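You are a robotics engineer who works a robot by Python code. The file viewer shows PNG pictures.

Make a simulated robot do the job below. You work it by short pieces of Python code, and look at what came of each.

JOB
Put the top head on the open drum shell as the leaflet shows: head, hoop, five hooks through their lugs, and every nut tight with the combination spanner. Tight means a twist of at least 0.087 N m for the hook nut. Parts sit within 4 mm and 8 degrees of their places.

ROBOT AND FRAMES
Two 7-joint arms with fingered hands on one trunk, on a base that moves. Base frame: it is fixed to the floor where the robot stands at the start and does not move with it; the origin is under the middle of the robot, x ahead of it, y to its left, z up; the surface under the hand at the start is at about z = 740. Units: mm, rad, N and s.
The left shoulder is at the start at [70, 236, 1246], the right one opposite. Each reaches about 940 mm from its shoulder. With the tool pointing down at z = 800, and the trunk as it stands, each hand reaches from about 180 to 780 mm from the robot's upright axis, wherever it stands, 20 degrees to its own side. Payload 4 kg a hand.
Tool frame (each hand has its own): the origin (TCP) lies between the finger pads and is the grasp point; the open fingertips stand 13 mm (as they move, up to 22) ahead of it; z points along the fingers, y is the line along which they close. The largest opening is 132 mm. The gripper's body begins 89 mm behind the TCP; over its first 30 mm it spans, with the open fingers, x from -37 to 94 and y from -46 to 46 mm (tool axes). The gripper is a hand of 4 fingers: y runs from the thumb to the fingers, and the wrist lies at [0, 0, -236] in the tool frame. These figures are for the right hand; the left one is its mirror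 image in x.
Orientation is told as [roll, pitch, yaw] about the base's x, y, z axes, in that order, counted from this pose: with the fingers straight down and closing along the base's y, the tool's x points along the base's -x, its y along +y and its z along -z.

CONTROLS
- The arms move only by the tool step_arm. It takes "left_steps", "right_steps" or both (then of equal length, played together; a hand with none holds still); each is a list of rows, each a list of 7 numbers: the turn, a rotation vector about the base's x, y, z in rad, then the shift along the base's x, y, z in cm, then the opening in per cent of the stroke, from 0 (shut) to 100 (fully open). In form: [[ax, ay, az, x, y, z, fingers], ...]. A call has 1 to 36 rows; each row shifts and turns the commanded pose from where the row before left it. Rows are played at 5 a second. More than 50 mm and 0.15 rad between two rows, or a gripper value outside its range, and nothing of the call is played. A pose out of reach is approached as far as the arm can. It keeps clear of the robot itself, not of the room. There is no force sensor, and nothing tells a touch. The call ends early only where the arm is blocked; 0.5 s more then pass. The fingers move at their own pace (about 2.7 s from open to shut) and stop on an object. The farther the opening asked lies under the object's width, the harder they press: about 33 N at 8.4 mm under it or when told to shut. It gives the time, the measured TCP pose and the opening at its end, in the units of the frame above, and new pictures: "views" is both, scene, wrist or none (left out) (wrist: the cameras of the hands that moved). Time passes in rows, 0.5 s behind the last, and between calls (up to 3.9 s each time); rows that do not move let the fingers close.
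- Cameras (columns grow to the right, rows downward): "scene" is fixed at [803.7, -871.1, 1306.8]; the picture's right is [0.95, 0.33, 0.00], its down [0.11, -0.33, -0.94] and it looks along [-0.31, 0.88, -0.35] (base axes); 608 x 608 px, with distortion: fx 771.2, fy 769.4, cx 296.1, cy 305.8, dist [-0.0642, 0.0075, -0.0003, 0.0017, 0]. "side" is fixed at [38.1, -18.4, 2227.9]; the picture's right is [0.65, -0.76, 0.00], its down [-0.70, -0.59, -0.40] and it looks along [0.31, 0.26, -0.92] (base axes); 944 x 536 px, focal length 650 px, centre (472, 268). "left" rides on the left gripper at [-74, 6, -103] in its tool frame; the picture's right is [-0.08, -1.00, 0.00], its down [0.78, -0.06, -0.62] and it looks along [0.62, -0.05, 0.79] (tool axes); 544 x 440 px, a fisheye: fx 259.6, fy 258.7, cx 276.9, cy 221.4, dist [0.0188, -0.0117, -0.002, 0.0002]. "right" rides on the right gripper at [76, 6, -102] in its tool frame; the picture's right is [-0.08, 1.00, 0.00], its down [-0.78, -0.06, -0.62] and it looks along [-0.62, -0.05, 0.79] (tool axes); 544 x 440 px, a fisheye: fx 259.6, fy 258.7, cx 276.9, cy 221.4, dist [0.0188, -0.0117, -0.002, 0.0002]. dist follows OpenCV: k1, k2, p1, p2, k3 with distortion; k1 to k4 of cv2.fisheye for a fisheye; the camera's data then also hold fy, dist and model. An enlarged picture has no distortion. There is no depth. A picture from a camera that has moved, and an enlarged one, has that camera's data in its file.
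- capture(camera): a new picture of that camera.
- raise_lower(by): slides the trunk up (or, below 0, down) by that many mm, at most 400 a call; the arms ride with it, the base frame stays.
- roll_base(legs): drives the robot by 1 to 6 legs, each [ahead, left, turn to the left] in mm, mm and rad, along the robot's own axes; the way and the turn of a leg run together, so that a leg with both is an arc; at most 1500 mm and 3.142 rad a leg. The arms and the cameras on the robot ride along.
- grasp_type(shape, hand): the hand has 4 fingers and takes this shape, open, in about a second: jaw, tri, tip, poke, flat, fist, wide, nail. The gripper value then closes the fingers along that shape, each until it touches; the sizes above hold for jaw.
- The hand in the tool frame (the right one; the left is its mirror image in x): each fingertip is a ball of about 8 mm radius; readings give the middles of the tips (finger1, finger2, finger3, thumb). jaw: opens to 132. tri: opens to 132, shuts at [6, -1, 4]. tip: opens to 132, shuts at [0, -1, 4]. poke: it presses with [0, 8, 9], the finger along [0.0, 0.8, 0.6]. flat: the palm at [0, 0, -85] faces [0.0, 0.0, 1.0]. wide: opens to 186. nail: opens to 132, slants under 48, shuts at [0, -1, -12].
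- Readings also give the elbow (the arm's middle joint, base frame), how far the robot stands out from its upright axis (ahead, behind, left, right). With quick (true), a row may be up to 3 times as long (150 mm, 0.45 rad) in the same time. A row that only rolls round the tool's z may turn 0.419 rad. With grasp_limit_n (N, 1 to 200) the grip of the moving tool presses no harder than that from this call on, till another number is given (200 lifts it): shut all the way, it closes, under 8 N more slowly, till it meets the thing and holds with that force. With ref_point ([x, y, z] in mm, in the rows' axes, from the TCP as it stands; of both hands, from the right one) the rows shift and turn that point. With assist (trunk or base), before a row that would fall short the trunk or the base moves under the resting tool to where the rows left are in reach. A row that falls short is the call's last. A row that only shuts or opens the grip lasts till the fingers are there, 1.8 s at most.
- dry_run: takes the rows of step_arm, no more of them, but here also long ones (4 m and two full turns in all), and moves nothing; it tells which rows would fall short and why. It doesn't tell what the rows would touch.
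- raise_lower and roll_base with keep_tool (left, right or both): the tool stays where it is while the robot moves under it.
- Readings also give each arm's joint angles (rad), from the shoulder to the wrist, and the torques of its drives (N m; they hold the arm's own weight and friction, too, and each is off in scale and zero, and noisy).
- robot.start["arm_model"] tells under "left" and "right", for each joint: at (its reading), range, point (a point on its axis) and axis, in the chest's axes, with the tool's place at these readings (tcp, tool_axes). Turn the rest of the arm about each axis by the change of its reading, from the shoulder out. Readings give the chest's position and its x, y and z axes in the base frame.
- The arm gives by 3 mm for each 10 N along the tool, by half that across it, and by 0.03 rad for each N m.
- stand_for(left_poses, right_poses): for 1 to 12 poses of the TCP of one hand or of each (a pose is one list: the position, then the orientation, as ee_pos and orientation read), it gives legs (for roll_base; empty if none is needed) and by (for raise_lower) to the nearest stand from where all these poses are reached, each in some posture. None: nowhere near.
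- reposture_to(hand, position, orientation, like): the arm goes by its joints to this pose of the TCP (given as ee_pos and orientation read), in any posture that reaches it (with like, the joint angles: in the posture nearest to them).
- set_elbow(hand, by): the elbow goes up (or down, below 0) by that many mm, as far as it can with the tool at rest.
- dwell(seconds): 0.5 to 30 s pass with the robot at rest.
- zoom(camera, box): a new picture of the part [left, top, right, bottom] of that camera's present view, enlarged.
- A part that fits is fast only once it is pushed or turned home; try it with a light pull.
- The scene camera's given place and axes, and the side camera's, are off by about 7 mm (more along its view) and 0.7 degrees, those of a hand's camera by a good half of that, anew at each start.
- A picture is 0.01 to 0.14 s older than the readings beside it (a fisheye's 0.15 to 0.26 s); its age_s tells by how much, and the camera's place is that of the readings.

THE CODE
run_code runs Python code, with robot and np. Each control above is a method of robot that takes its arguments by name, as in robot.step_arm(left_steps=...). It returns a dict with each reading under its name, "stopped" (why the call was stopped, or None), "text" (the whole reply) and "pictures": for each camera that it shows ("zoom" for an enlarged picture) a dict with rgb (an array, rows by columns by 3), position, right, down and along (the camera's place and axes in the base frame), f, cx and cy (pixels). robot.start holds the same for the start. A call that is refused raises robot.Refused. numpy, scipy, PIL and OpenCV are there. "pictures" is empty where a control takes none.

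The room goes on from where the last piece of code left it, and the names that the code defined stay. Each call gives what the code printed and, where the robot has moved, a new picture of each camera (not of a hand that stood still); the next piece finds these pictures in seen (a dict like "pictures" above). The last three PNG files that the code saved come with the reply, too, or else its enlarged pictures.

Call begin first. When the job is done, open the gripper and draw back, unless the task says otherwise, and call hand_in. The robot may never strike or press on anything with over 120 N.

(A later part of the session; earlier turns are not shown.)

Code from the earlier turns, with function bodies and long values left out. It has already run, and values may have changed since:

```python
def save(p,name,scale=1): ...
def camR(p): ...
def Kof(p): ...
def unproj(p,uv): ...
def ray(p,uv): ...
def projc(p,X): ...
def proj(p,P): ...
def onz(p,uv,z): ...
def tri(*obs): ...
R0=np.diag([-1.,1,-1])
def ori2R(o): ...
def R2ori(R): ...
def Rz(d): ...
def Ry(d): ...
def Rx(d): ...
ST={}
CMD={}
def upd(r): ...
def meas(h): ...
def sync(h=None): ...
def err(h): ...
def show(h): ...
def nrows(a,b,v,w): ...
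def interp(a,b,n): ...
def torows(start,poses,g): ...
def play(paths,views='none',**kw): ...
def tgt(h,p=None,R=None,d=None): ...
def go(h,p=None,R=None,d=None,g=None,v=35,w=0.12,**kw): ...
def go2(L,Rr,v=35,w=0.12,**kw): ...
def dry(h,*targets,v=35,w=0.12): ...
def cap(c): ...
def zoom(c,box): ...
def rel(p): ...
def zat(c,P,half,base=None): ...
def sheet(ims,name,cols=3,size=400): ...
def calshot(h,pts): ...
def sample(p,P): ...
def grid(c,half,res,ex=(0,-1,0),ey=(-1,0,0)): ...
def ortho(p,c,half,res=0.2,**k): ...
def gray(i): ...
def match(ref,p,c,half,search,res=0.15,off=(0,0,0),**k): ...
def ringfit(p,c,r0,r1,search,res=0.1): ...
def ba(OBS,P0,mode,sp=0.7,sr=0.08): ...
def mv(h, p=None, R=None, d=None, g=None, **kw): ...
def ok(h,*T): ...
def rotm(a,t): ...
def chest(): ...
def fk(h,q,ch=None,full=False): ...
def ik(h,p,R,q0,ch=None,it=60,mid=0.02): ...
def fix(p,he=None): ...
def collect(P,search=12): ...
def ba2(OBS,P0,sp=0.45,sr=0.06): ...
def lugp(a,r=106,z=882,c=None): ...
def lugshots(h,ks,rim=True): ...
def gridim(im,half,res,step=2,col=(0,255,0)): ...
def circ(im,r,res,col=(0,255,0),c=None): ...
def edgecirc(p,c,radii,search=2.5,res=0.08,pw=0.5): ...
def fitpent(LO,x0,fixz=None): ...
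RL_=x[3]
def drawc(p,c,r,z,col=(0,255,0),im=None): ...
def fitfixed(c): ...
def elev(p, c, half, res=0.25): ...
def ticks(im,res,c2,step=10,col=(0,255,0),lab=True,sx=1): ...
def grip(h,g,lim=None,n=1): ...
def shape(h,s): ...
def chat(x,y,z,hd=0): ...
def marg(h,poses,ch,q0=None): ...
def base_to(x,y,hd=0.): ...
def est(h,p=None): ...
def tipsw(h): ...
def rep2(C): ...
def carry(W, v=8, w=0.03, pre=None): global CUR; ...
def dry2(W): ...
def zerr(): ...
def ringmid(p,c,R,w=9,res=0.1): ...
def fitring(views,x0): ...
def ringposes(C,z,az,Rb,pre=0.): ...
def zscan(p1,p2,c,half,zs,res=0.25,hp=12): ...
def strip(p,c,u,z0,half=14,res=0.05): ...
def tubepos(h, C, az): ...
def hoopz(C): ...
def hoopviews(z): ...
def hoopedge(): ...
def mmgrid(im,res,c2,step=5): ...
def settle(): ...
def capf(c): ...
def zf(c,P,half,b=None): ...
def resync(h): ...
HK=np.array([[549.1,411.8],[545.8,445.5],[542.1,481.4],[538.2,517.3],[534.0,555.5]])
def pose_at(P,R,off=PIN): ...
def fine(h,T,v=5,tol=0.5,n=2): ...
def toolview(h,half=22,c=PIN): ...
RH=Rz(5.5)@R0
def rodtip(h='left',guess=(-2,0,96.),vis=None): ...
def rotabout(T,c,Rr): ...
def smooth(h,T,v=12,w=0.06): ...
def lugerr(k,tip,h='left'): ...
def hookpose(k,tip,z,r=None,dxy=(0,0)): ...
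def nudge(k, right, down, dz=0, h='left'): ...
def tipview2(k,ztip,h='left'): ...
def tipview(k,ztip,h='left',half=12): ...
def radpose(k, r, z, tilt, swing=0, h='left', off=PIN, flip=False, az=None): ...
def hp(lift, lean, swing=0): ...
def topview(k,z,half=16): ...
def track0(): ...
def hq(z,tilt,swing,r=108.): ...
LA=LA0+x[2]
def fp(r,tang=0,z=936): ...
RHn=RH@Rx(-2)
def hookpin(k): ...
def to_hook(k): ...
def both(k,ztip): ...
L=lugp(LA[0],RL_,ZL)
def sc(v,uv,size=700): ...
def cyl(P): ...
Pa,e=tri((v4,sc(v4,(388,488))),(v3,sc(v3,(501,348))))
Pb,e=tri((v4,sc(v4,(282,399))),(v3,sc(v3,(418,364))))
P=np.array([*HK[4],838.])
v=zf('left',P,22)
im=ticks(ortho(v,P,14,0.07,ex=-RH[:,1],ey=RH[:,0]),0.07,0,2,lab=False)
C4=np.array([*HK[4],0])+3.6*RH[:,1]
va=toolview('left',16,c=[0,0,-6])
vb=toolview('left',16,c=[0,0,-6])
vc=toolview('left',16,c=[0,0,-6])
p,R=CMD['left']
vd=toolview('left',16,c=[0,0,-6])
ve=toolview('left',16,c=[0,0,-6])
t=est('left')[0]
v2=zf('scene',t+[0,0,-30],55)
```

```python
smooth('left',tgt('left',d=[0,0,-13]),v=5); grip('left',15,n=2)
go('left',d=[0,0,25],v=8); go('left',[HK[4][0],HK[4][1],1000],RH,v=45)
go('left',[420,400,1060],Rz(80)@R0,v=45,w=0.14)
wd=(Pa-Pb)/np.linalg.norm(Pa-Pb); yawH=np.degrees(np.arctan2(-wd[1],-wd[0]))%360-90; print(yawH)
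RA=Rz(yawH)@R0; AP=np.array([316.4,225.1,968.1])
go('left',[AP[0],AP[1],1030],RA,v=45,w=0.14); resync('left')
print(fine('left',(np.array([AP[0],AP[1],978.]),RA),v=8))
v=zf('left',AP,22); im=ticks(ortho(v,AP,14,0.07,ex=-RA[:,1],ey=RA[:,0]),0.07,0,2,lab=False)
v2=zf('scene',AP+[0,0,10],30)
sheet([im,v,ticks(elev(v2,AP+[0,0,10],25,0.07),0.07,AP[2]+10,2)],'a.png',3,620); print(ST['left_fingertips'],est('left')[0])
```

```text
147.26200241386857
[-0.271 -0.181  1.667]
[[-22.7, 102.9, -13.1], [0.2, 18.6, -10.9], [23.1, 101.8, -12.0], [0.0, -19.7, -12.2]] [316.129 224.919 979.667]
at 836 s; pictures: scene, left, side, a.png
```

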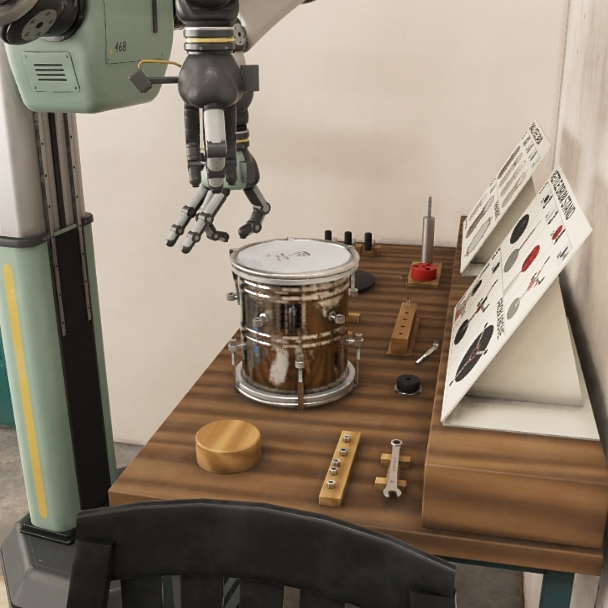

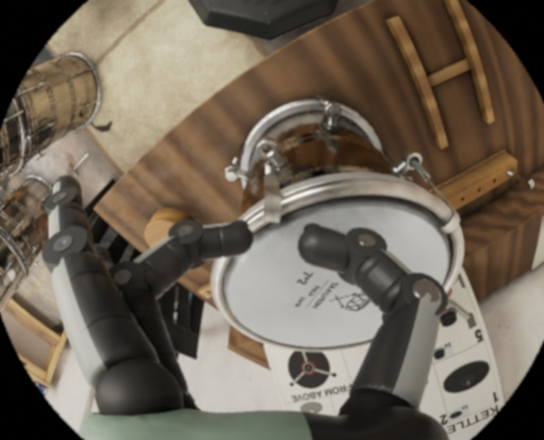

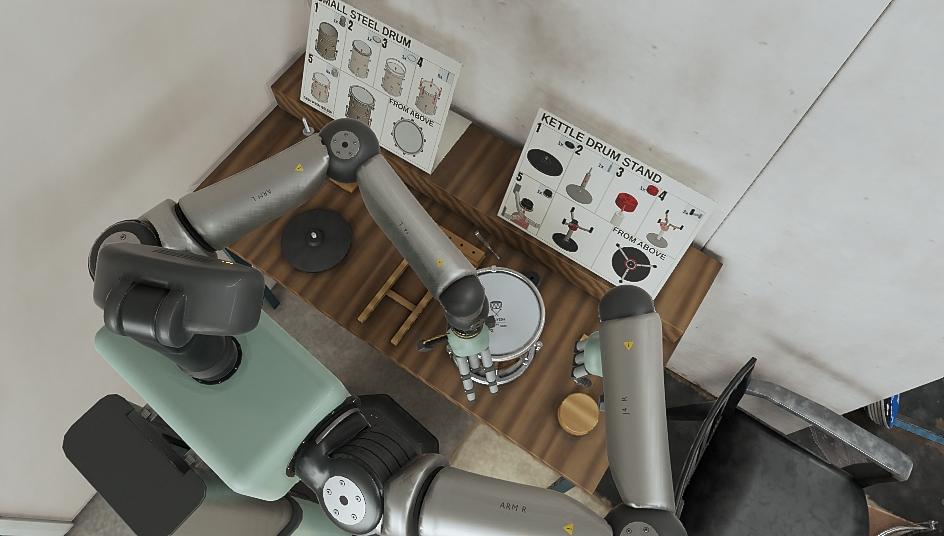

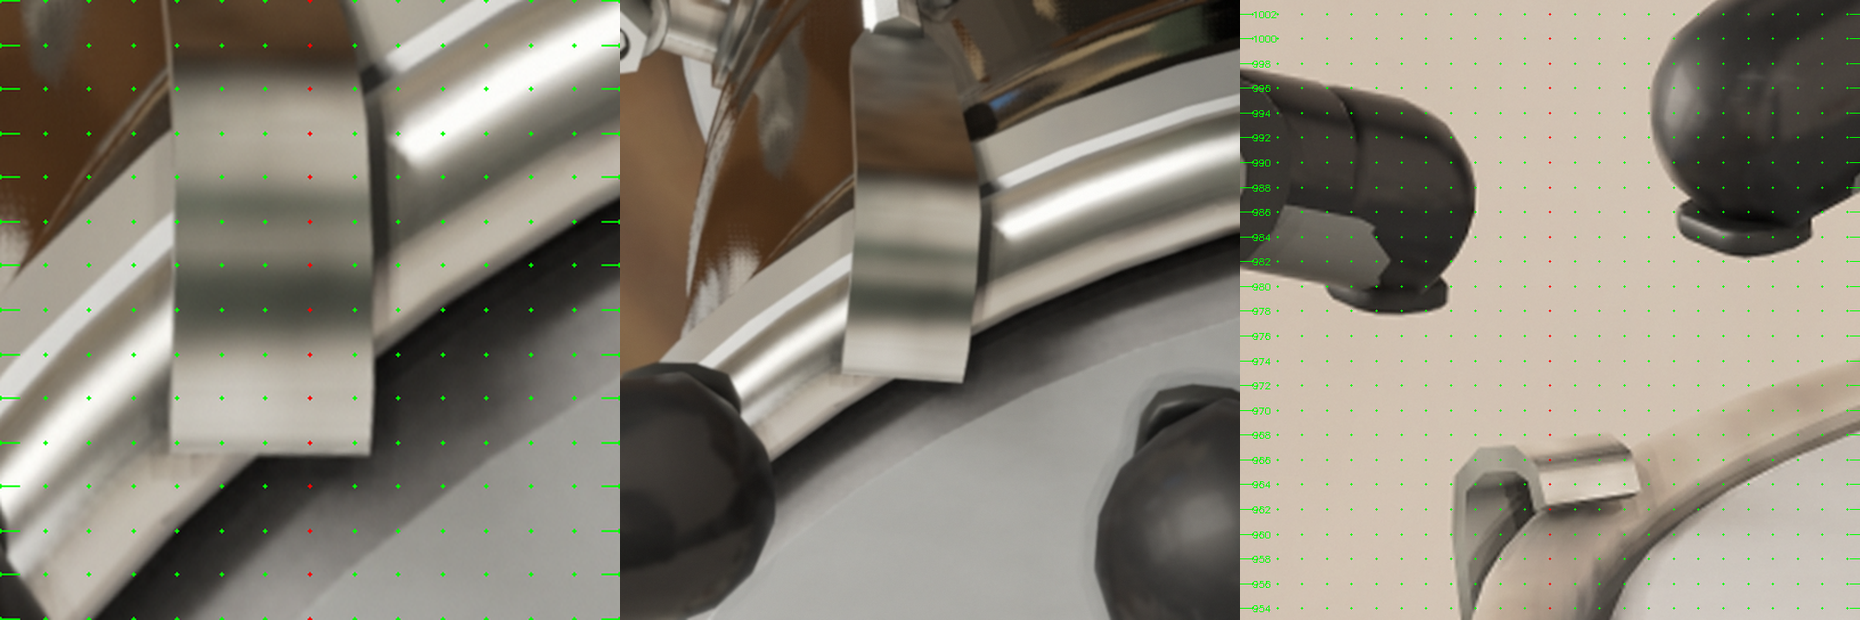

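```python
t=est('left')[0]; Q=t+RA[:,0]*0.8+RA[:,1]*1.7
def nview(P,R):
    va=toolview('left',16,c=[0,0,-6]); v2=zf('scene',P,22)
    return [va,ticks(elev(v2,P,18,0.06),0.06,P[2],2)]
go('left',d=RA[:,0]*0.8+RA[:,1]*1.7+[0,0,-10],v=4); settle(); t=est('left')[0]; print(t-Q)
go('left',d=[*(Q-t)[:2],964.2-t[2]],v=2); settle(); print(est('left')[0]-Q,est('left')[0])
sheet(nview(AP,RA),'a.png',2,750)
```

```text
[  1.046   0.413 -11.2  ]
[ -1.104   0.063 -16.3  ] [314.779 223.119 963.367]
at 839 s; pictures: scene, left, side, a.png
```

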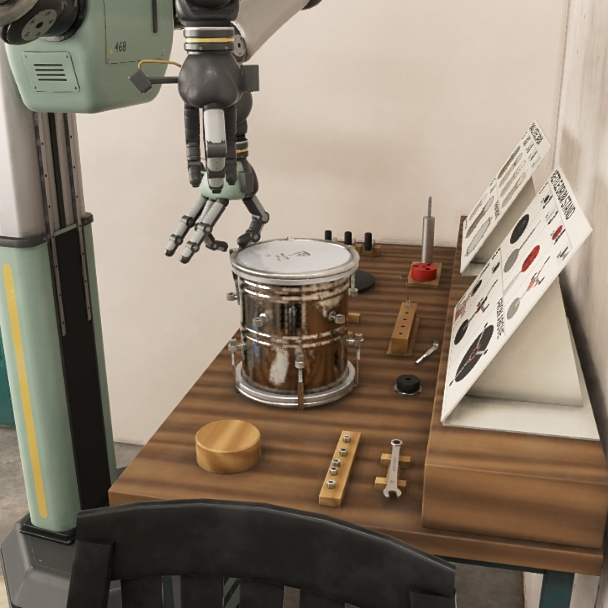

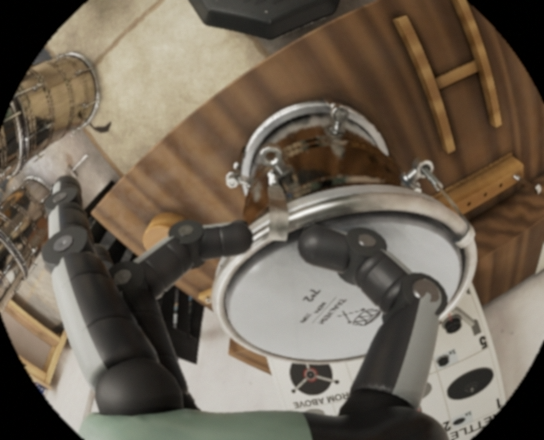

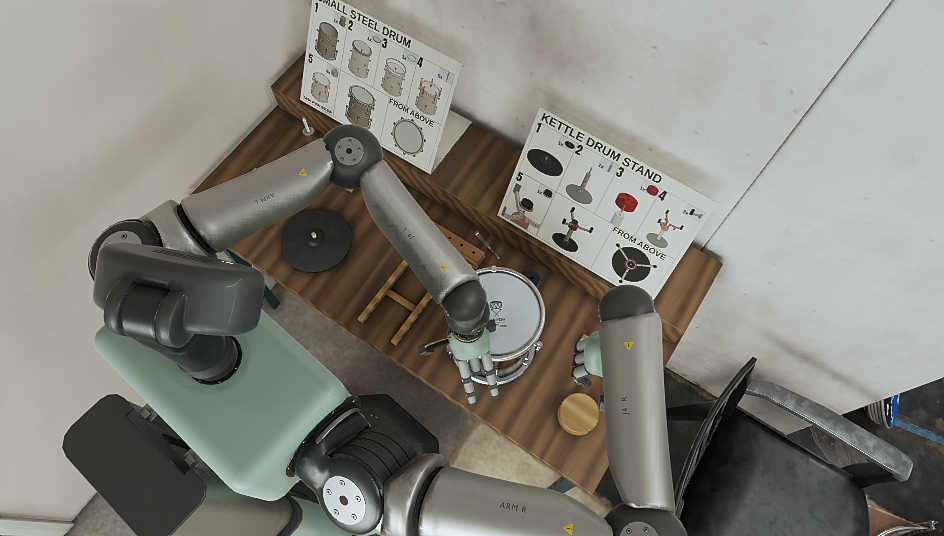

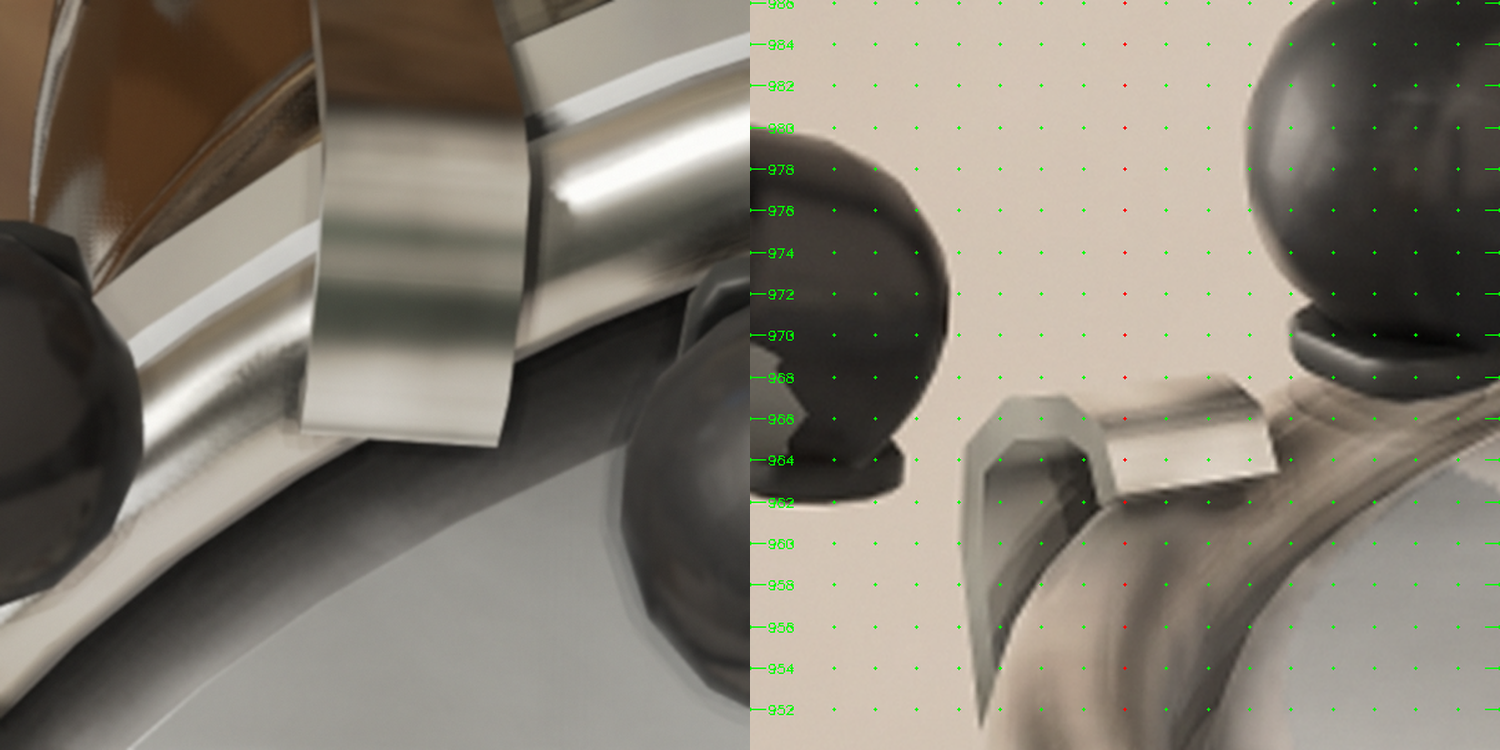

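```python
go('left',d=-RA[:,0]*0.8-RA[:,1]*1.0+[0,0,-1.8],v=1); settle(); print(est('left')[0])
i1=nview(AP,RA)
grip('left',0,lim=3,n=3); print(ST['left_fingertips'],ST['left_grip_width'])
i2=nview(AP,RA)
sheet(i1+i2,'a.png',2,650)
```

```text
[315.129 224.219 962.717]
[[-23.0, 91.6, -4.1], [-0.6, 7.8, -11.0], [23.5, 91.2, -4.3], [0.2, -12.5, -12.1]] 2.4
at 843 s; pictures: scene, left, side, a.png
```

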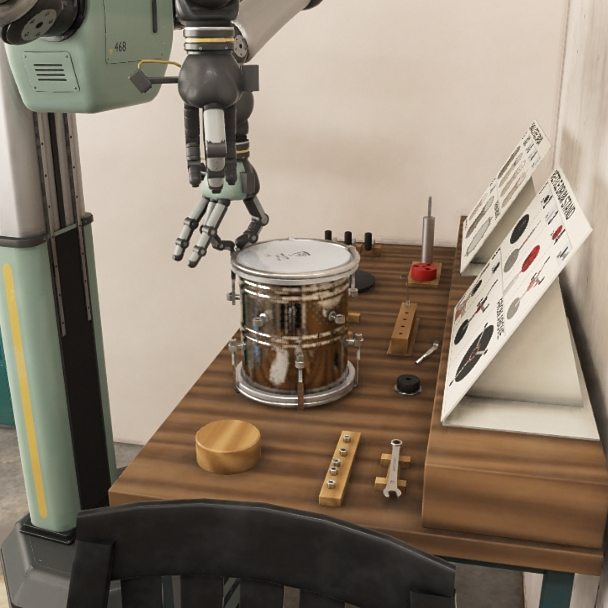

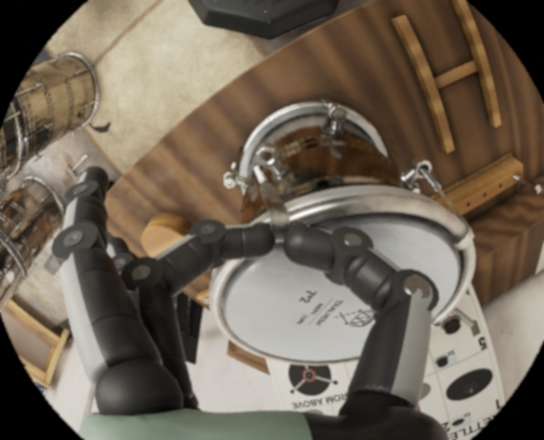

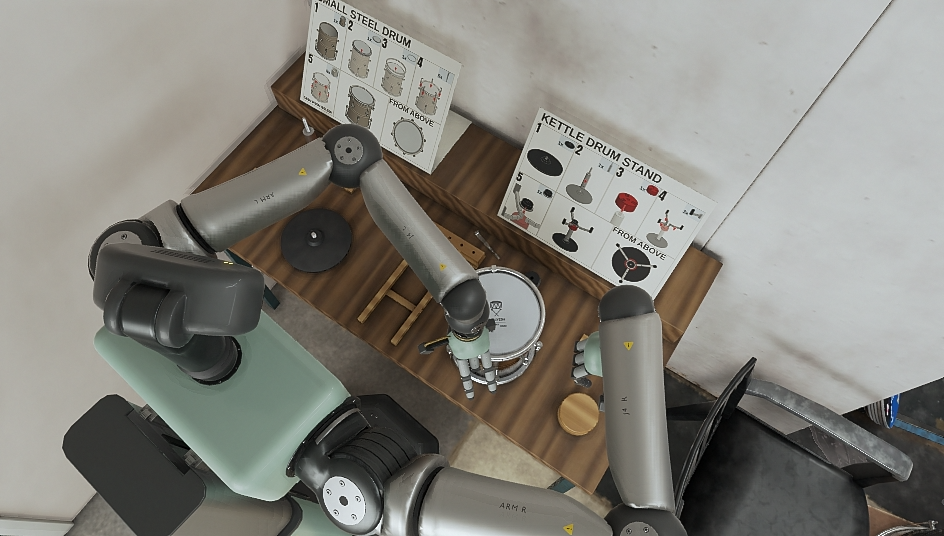

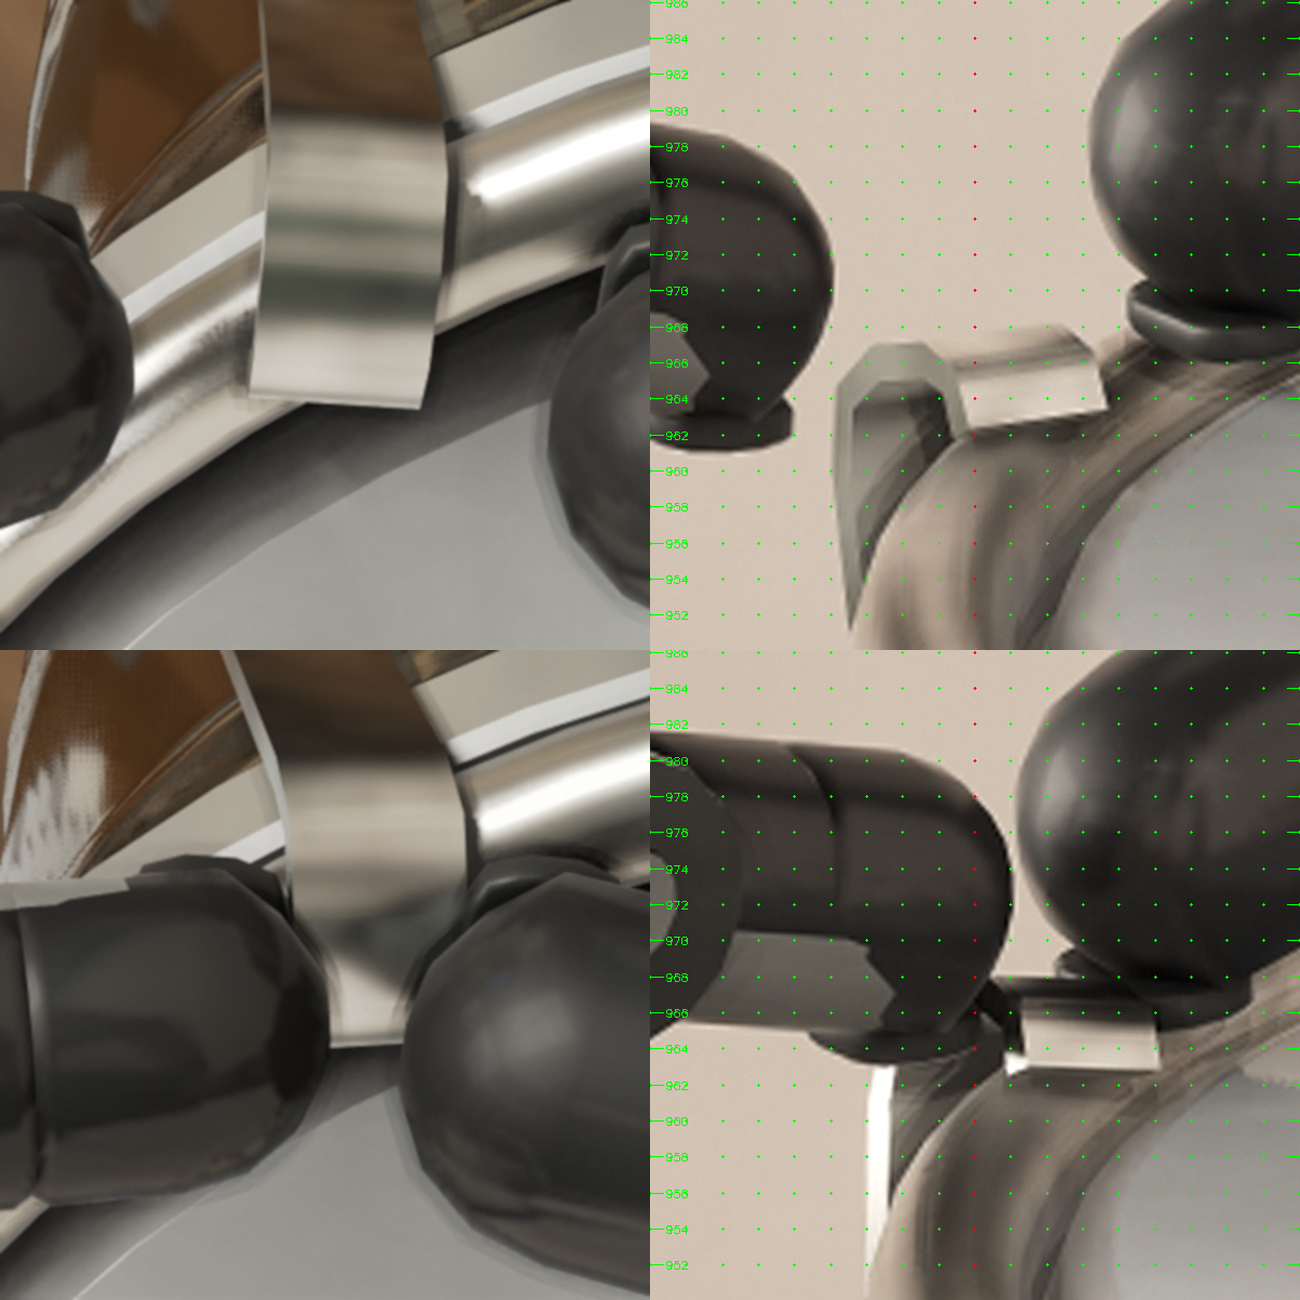

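```python
vA=zf('scene',L+[0,0,35],65); vB=zf('left',L+[0,0,50],40)
go('left',d=[0,0,3.5],v=1); settle(); print(est('left')[0],ST['left_grip_width'])
i3=nview(AP,RA)
vC=zf('scene',L+[0,0,35],65); vD=zf('left',L+[0,0,50],40)
sheet([vA,vB,i2[0],vC,vD,i3[0],i2[1],i3[1]],'a.png',3,560)
```

```text
[317.179 224.269 965.367] 2.8
at 844 s; pictures: scene, left, side, a.png
```

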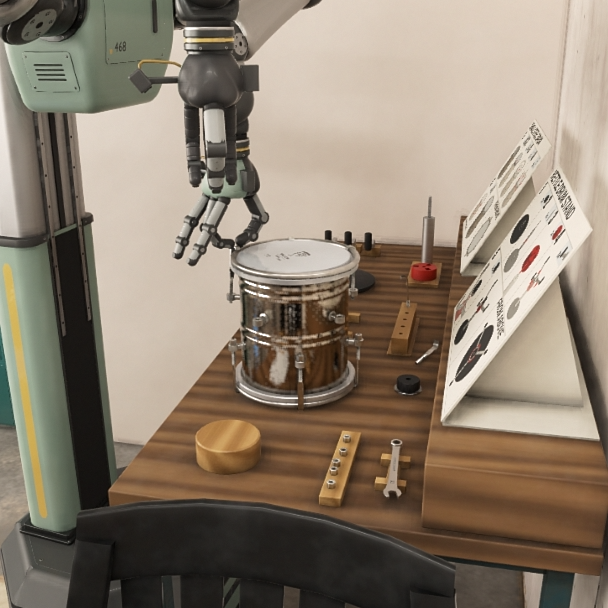

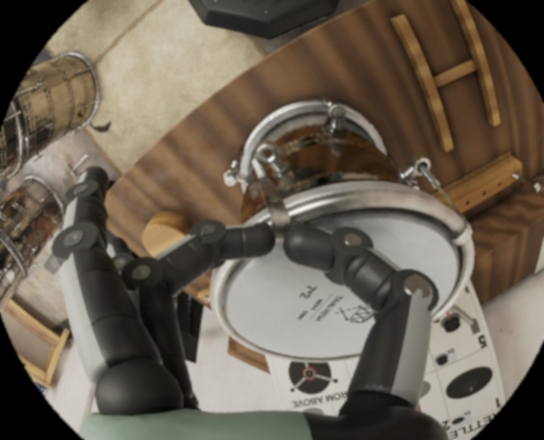

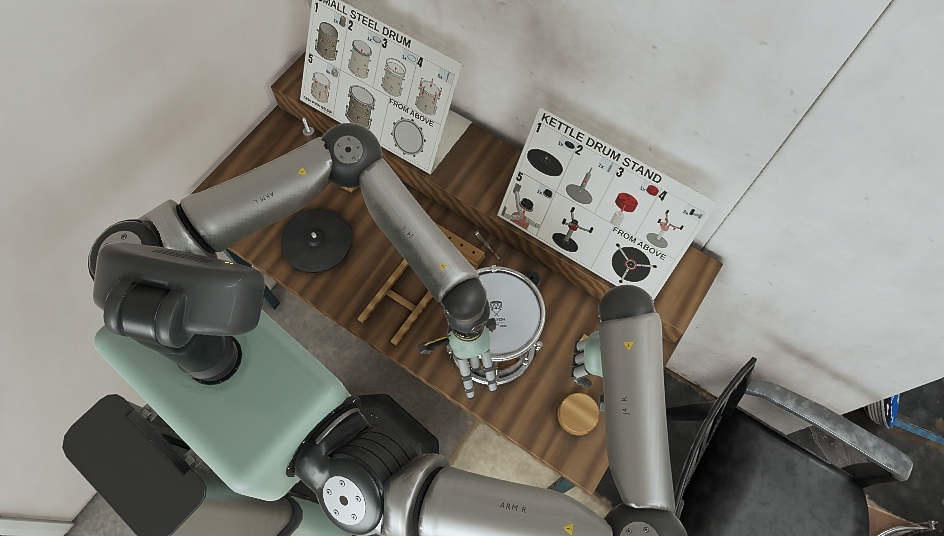

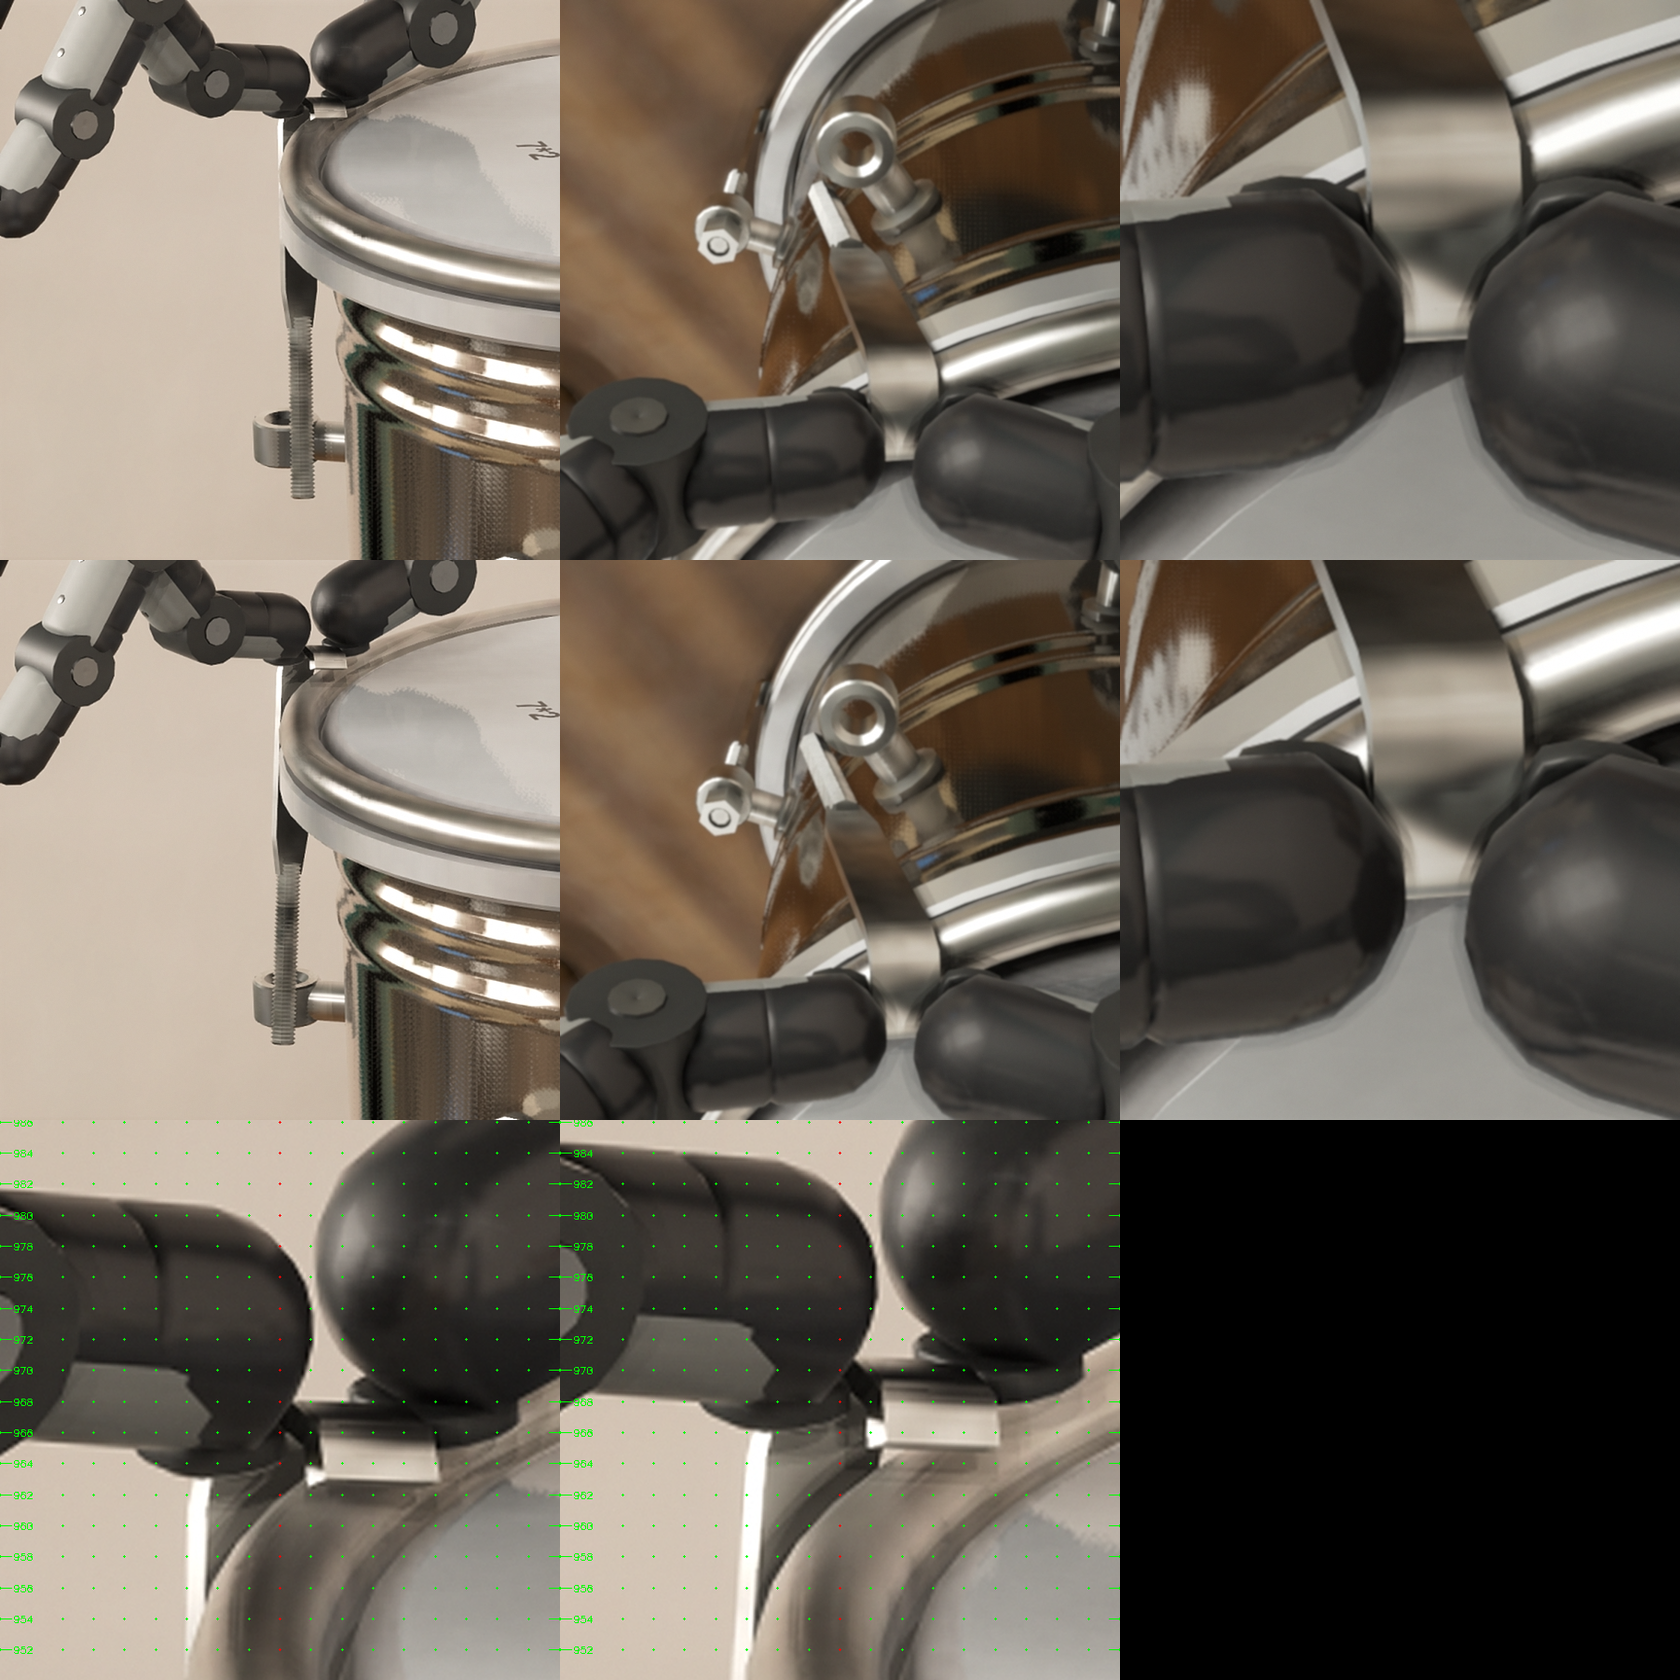

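```python
upd(robot.dwell(seconds=8))
i4=nview(AP,RA)
vE=zf('scene',L+[0,0,35],65); vF=zf('left',L+[0,0,50],40); print(ST['left_grip_width'])
sheet([vC,vD,i3[1],vE,vF,i4[1]],'a.png',3,560)
```

```text
2.8
at 853 s; pictures: scene, side, a.png
```

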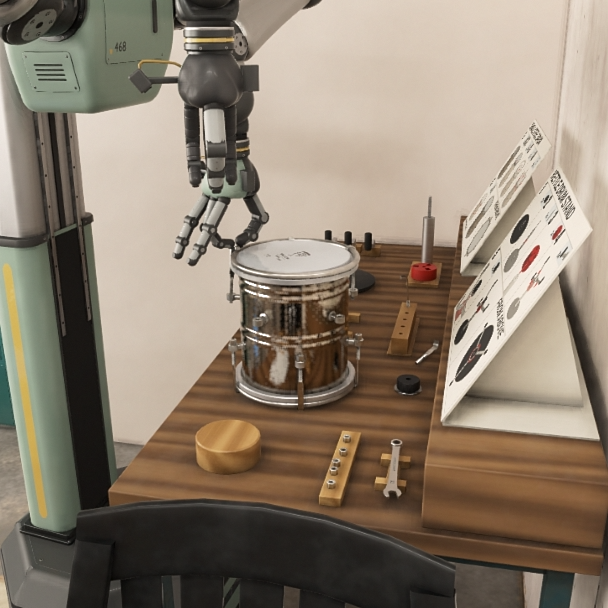

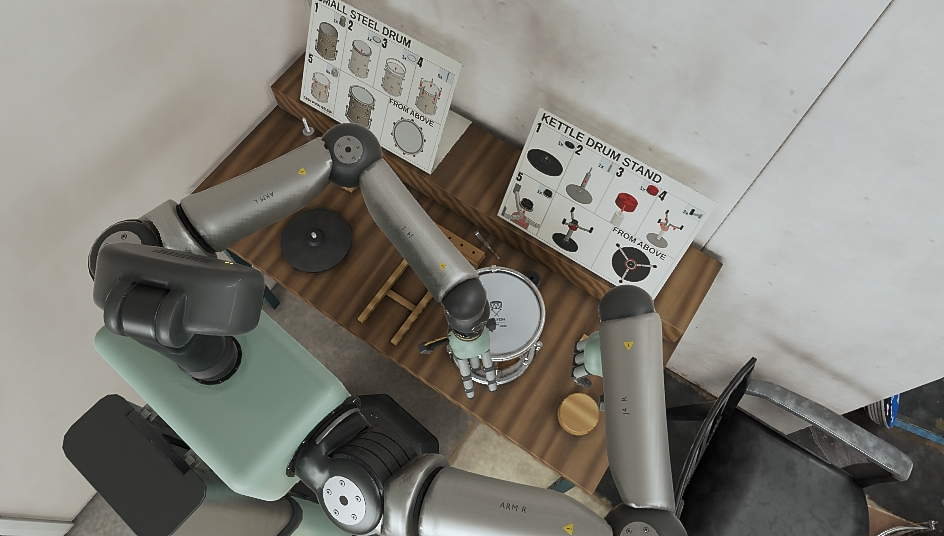

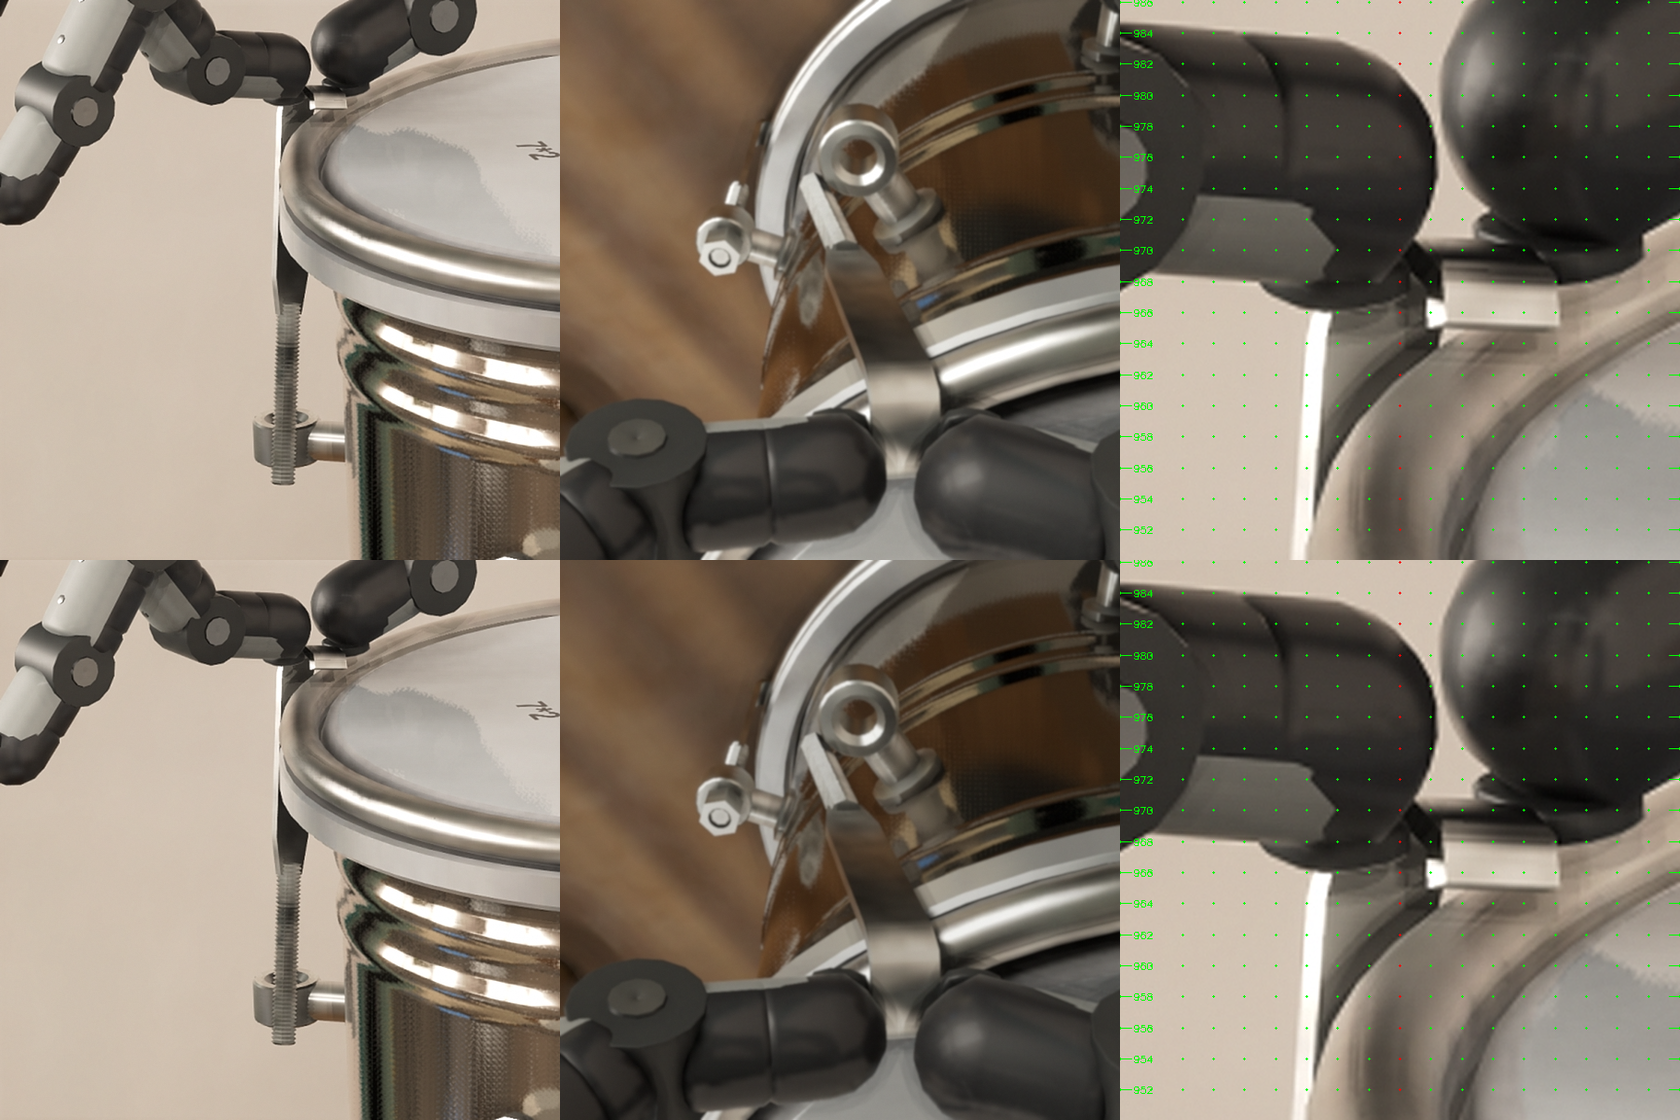

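```python
Ptip,e=tri((vF,sc(vF,(253,184),560)),(vE,sc(vE,(283,482),560))); print('tip',Ptip,e,cyl(Ptip))
Pth,e=tri((vF,sc(vF,(284,252),560)),(vE,sc(vE,(289,310),560))); print('thread top',Pth,e,cyl(Pth),np.linalg.norm(Pth-Ptip))
t,R=est('left'); 
top=t+R@np.array([-6.0,-0.6,-3.5]); u=(top-Ptip)/np.linalg.norm(top-Ptip); print('len',np.linalg.norm(top-Ptip),'u',u,'u(thread)',(Pth-Ptip)/np.linalg.norm(Pth-Ptip))
tipT=R.T@(Ptip-t); uT=R.T@u; print(tipT,uT)
def hookR(k,uT,cT=np.array([1.,0,0])):
    # hand orientation which puts hook axis uT (tool) upright and claw cT inward at lug k
    c=cT-uT*(cT@uT); c/=np.linalg.norm(c); A=np.c_[c,np.cross(uT,c),uT]
    ci=-Rz(LA[k])@np.array([1.,0,0]); z=np.array([0,0,1.]); B=np.c_[ci,np.cross(z,ci),z]
    return B@A.T
Rk=hookR(0,uT); Tk=pose_at(lugp(LA[0],RL_,896),Rk,tipT); print(Tk[0],cyl(Tk[0]),np.degrees(R2ori(Rk)))
print(ok('left',tgt('left',d=[0,0,20]),Tk,(Tk[0]-[0,0,15],Rk)))
```

```text
tip [314.984 208.454 878.769] [0.17, 0.17] [104.41  193.278 878.769]
thread top [314.005 218.132 918.063] [0.15, 0.15] [103.59  187.936 918.063] 40.47950780404368
len 92.18031028771023 u [-0.028  0.212  0.977] u(thread) [-0.024  0.239  0.971]
[ 6.666 14.508 86.547] [-0.137 -0.164 -0.977]
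[315.921 221.753 983.839] [101.247 186.056 983.839] [  -9.524   -7.898 -173.951]
True
at 853 s; pictures: scene, side
```

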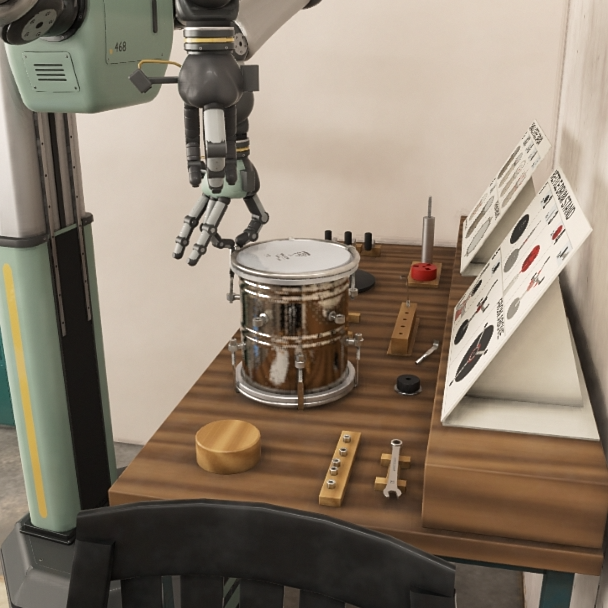

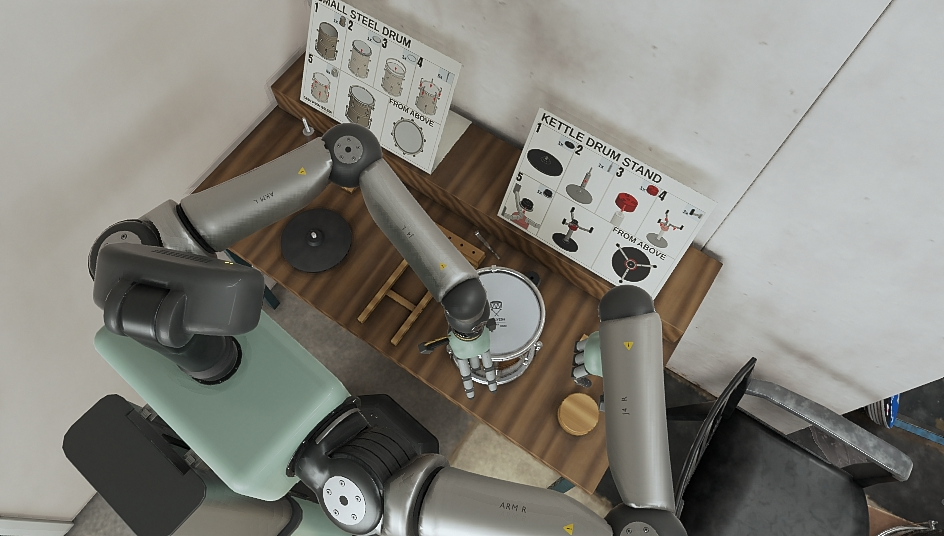

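```python
uo=Rz(LA[0])@np.array([1.,0,0])
smooth('left',tgt('left',d=uo*2+[0,0,17]),v=2.5); print(ST['left_grip_width'])
smooth('left',pose_at(lugp(LA[0],RL_+0.5,896),Rk,tipT),v=2,w=0.035); print(ST['left_grip_width'])
both(0,896)
```

```text
2.7
2.5
lug-model [-0.32  0.    0.  ] w 2.5 ball r,z 100.79533611159955 979.6826712456101
[316.933 222.188 984.08 ]
at 862 s; pictures: scene, left, side, a.png
```

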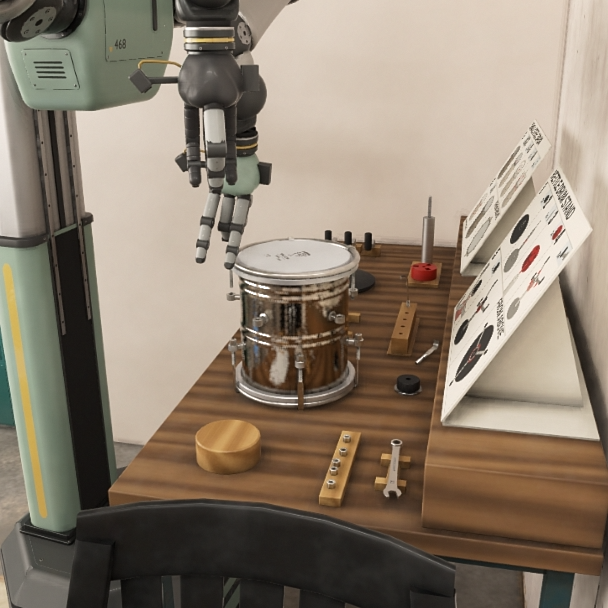

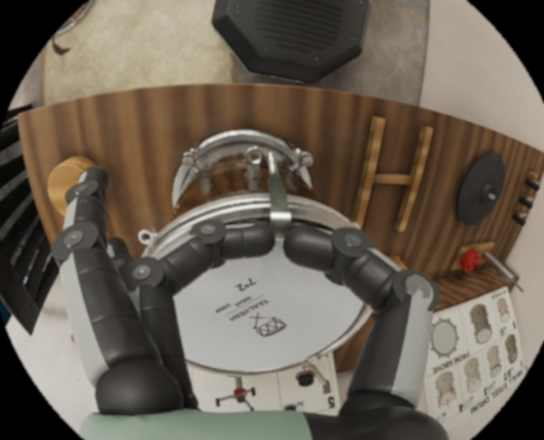

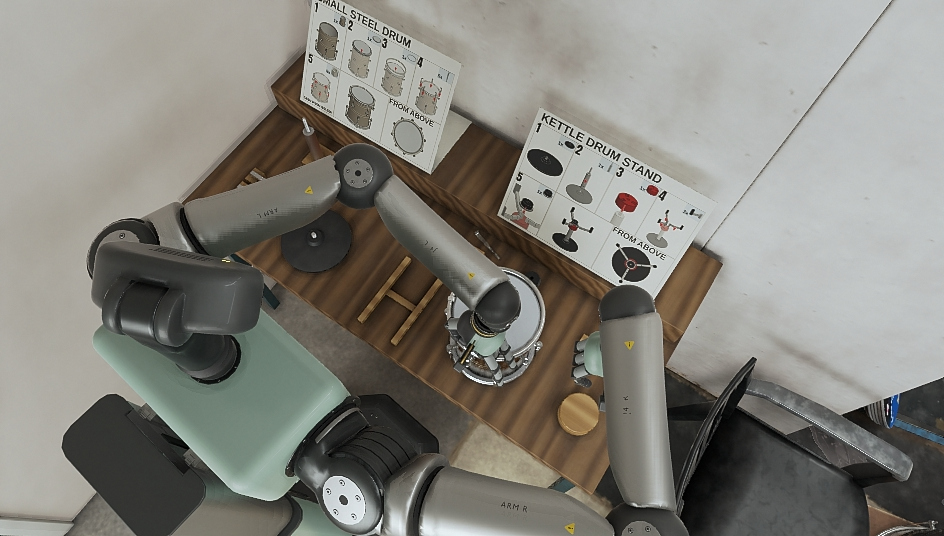

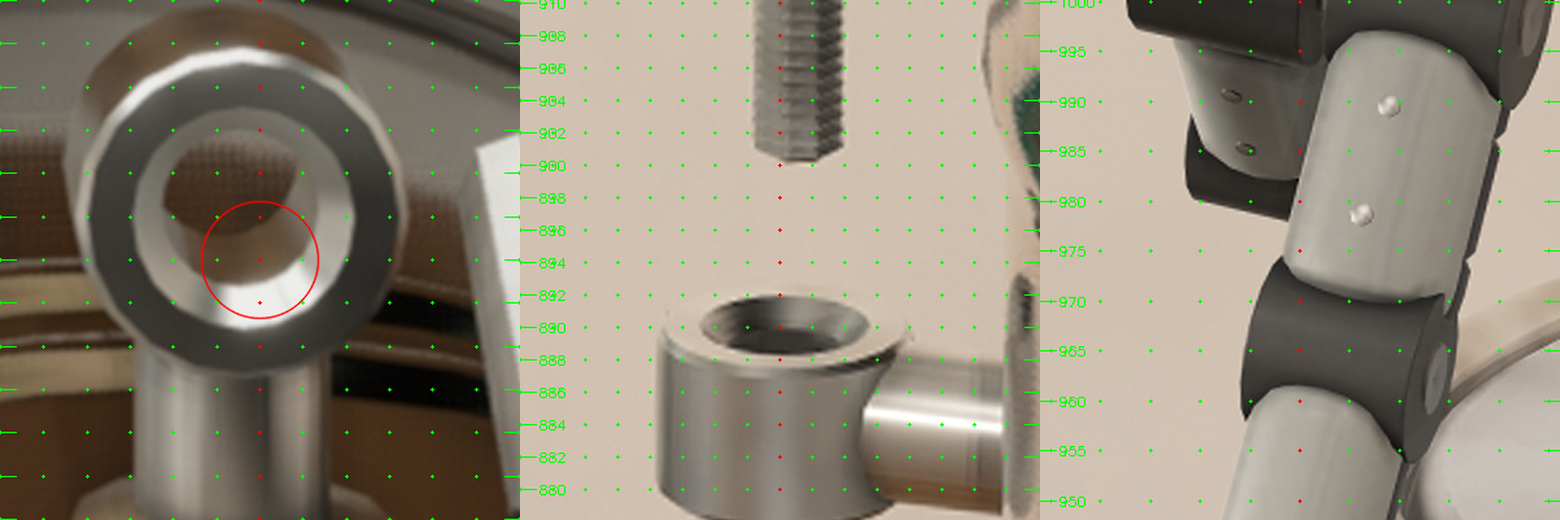

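```python
vE=zf('scene',L+[0,0,35],65); vF=zf('left',L+[0,0,50],40); vG=toolview('left',16,c=[0,0,-6]); vH=zf('right',est('left')[0],40); vI=zf('side',est('left')[0],40)
sheet([vE,vF,vG,vH],'a.png',2,700)
```

```text
at 862 s; pictures: a.png
```

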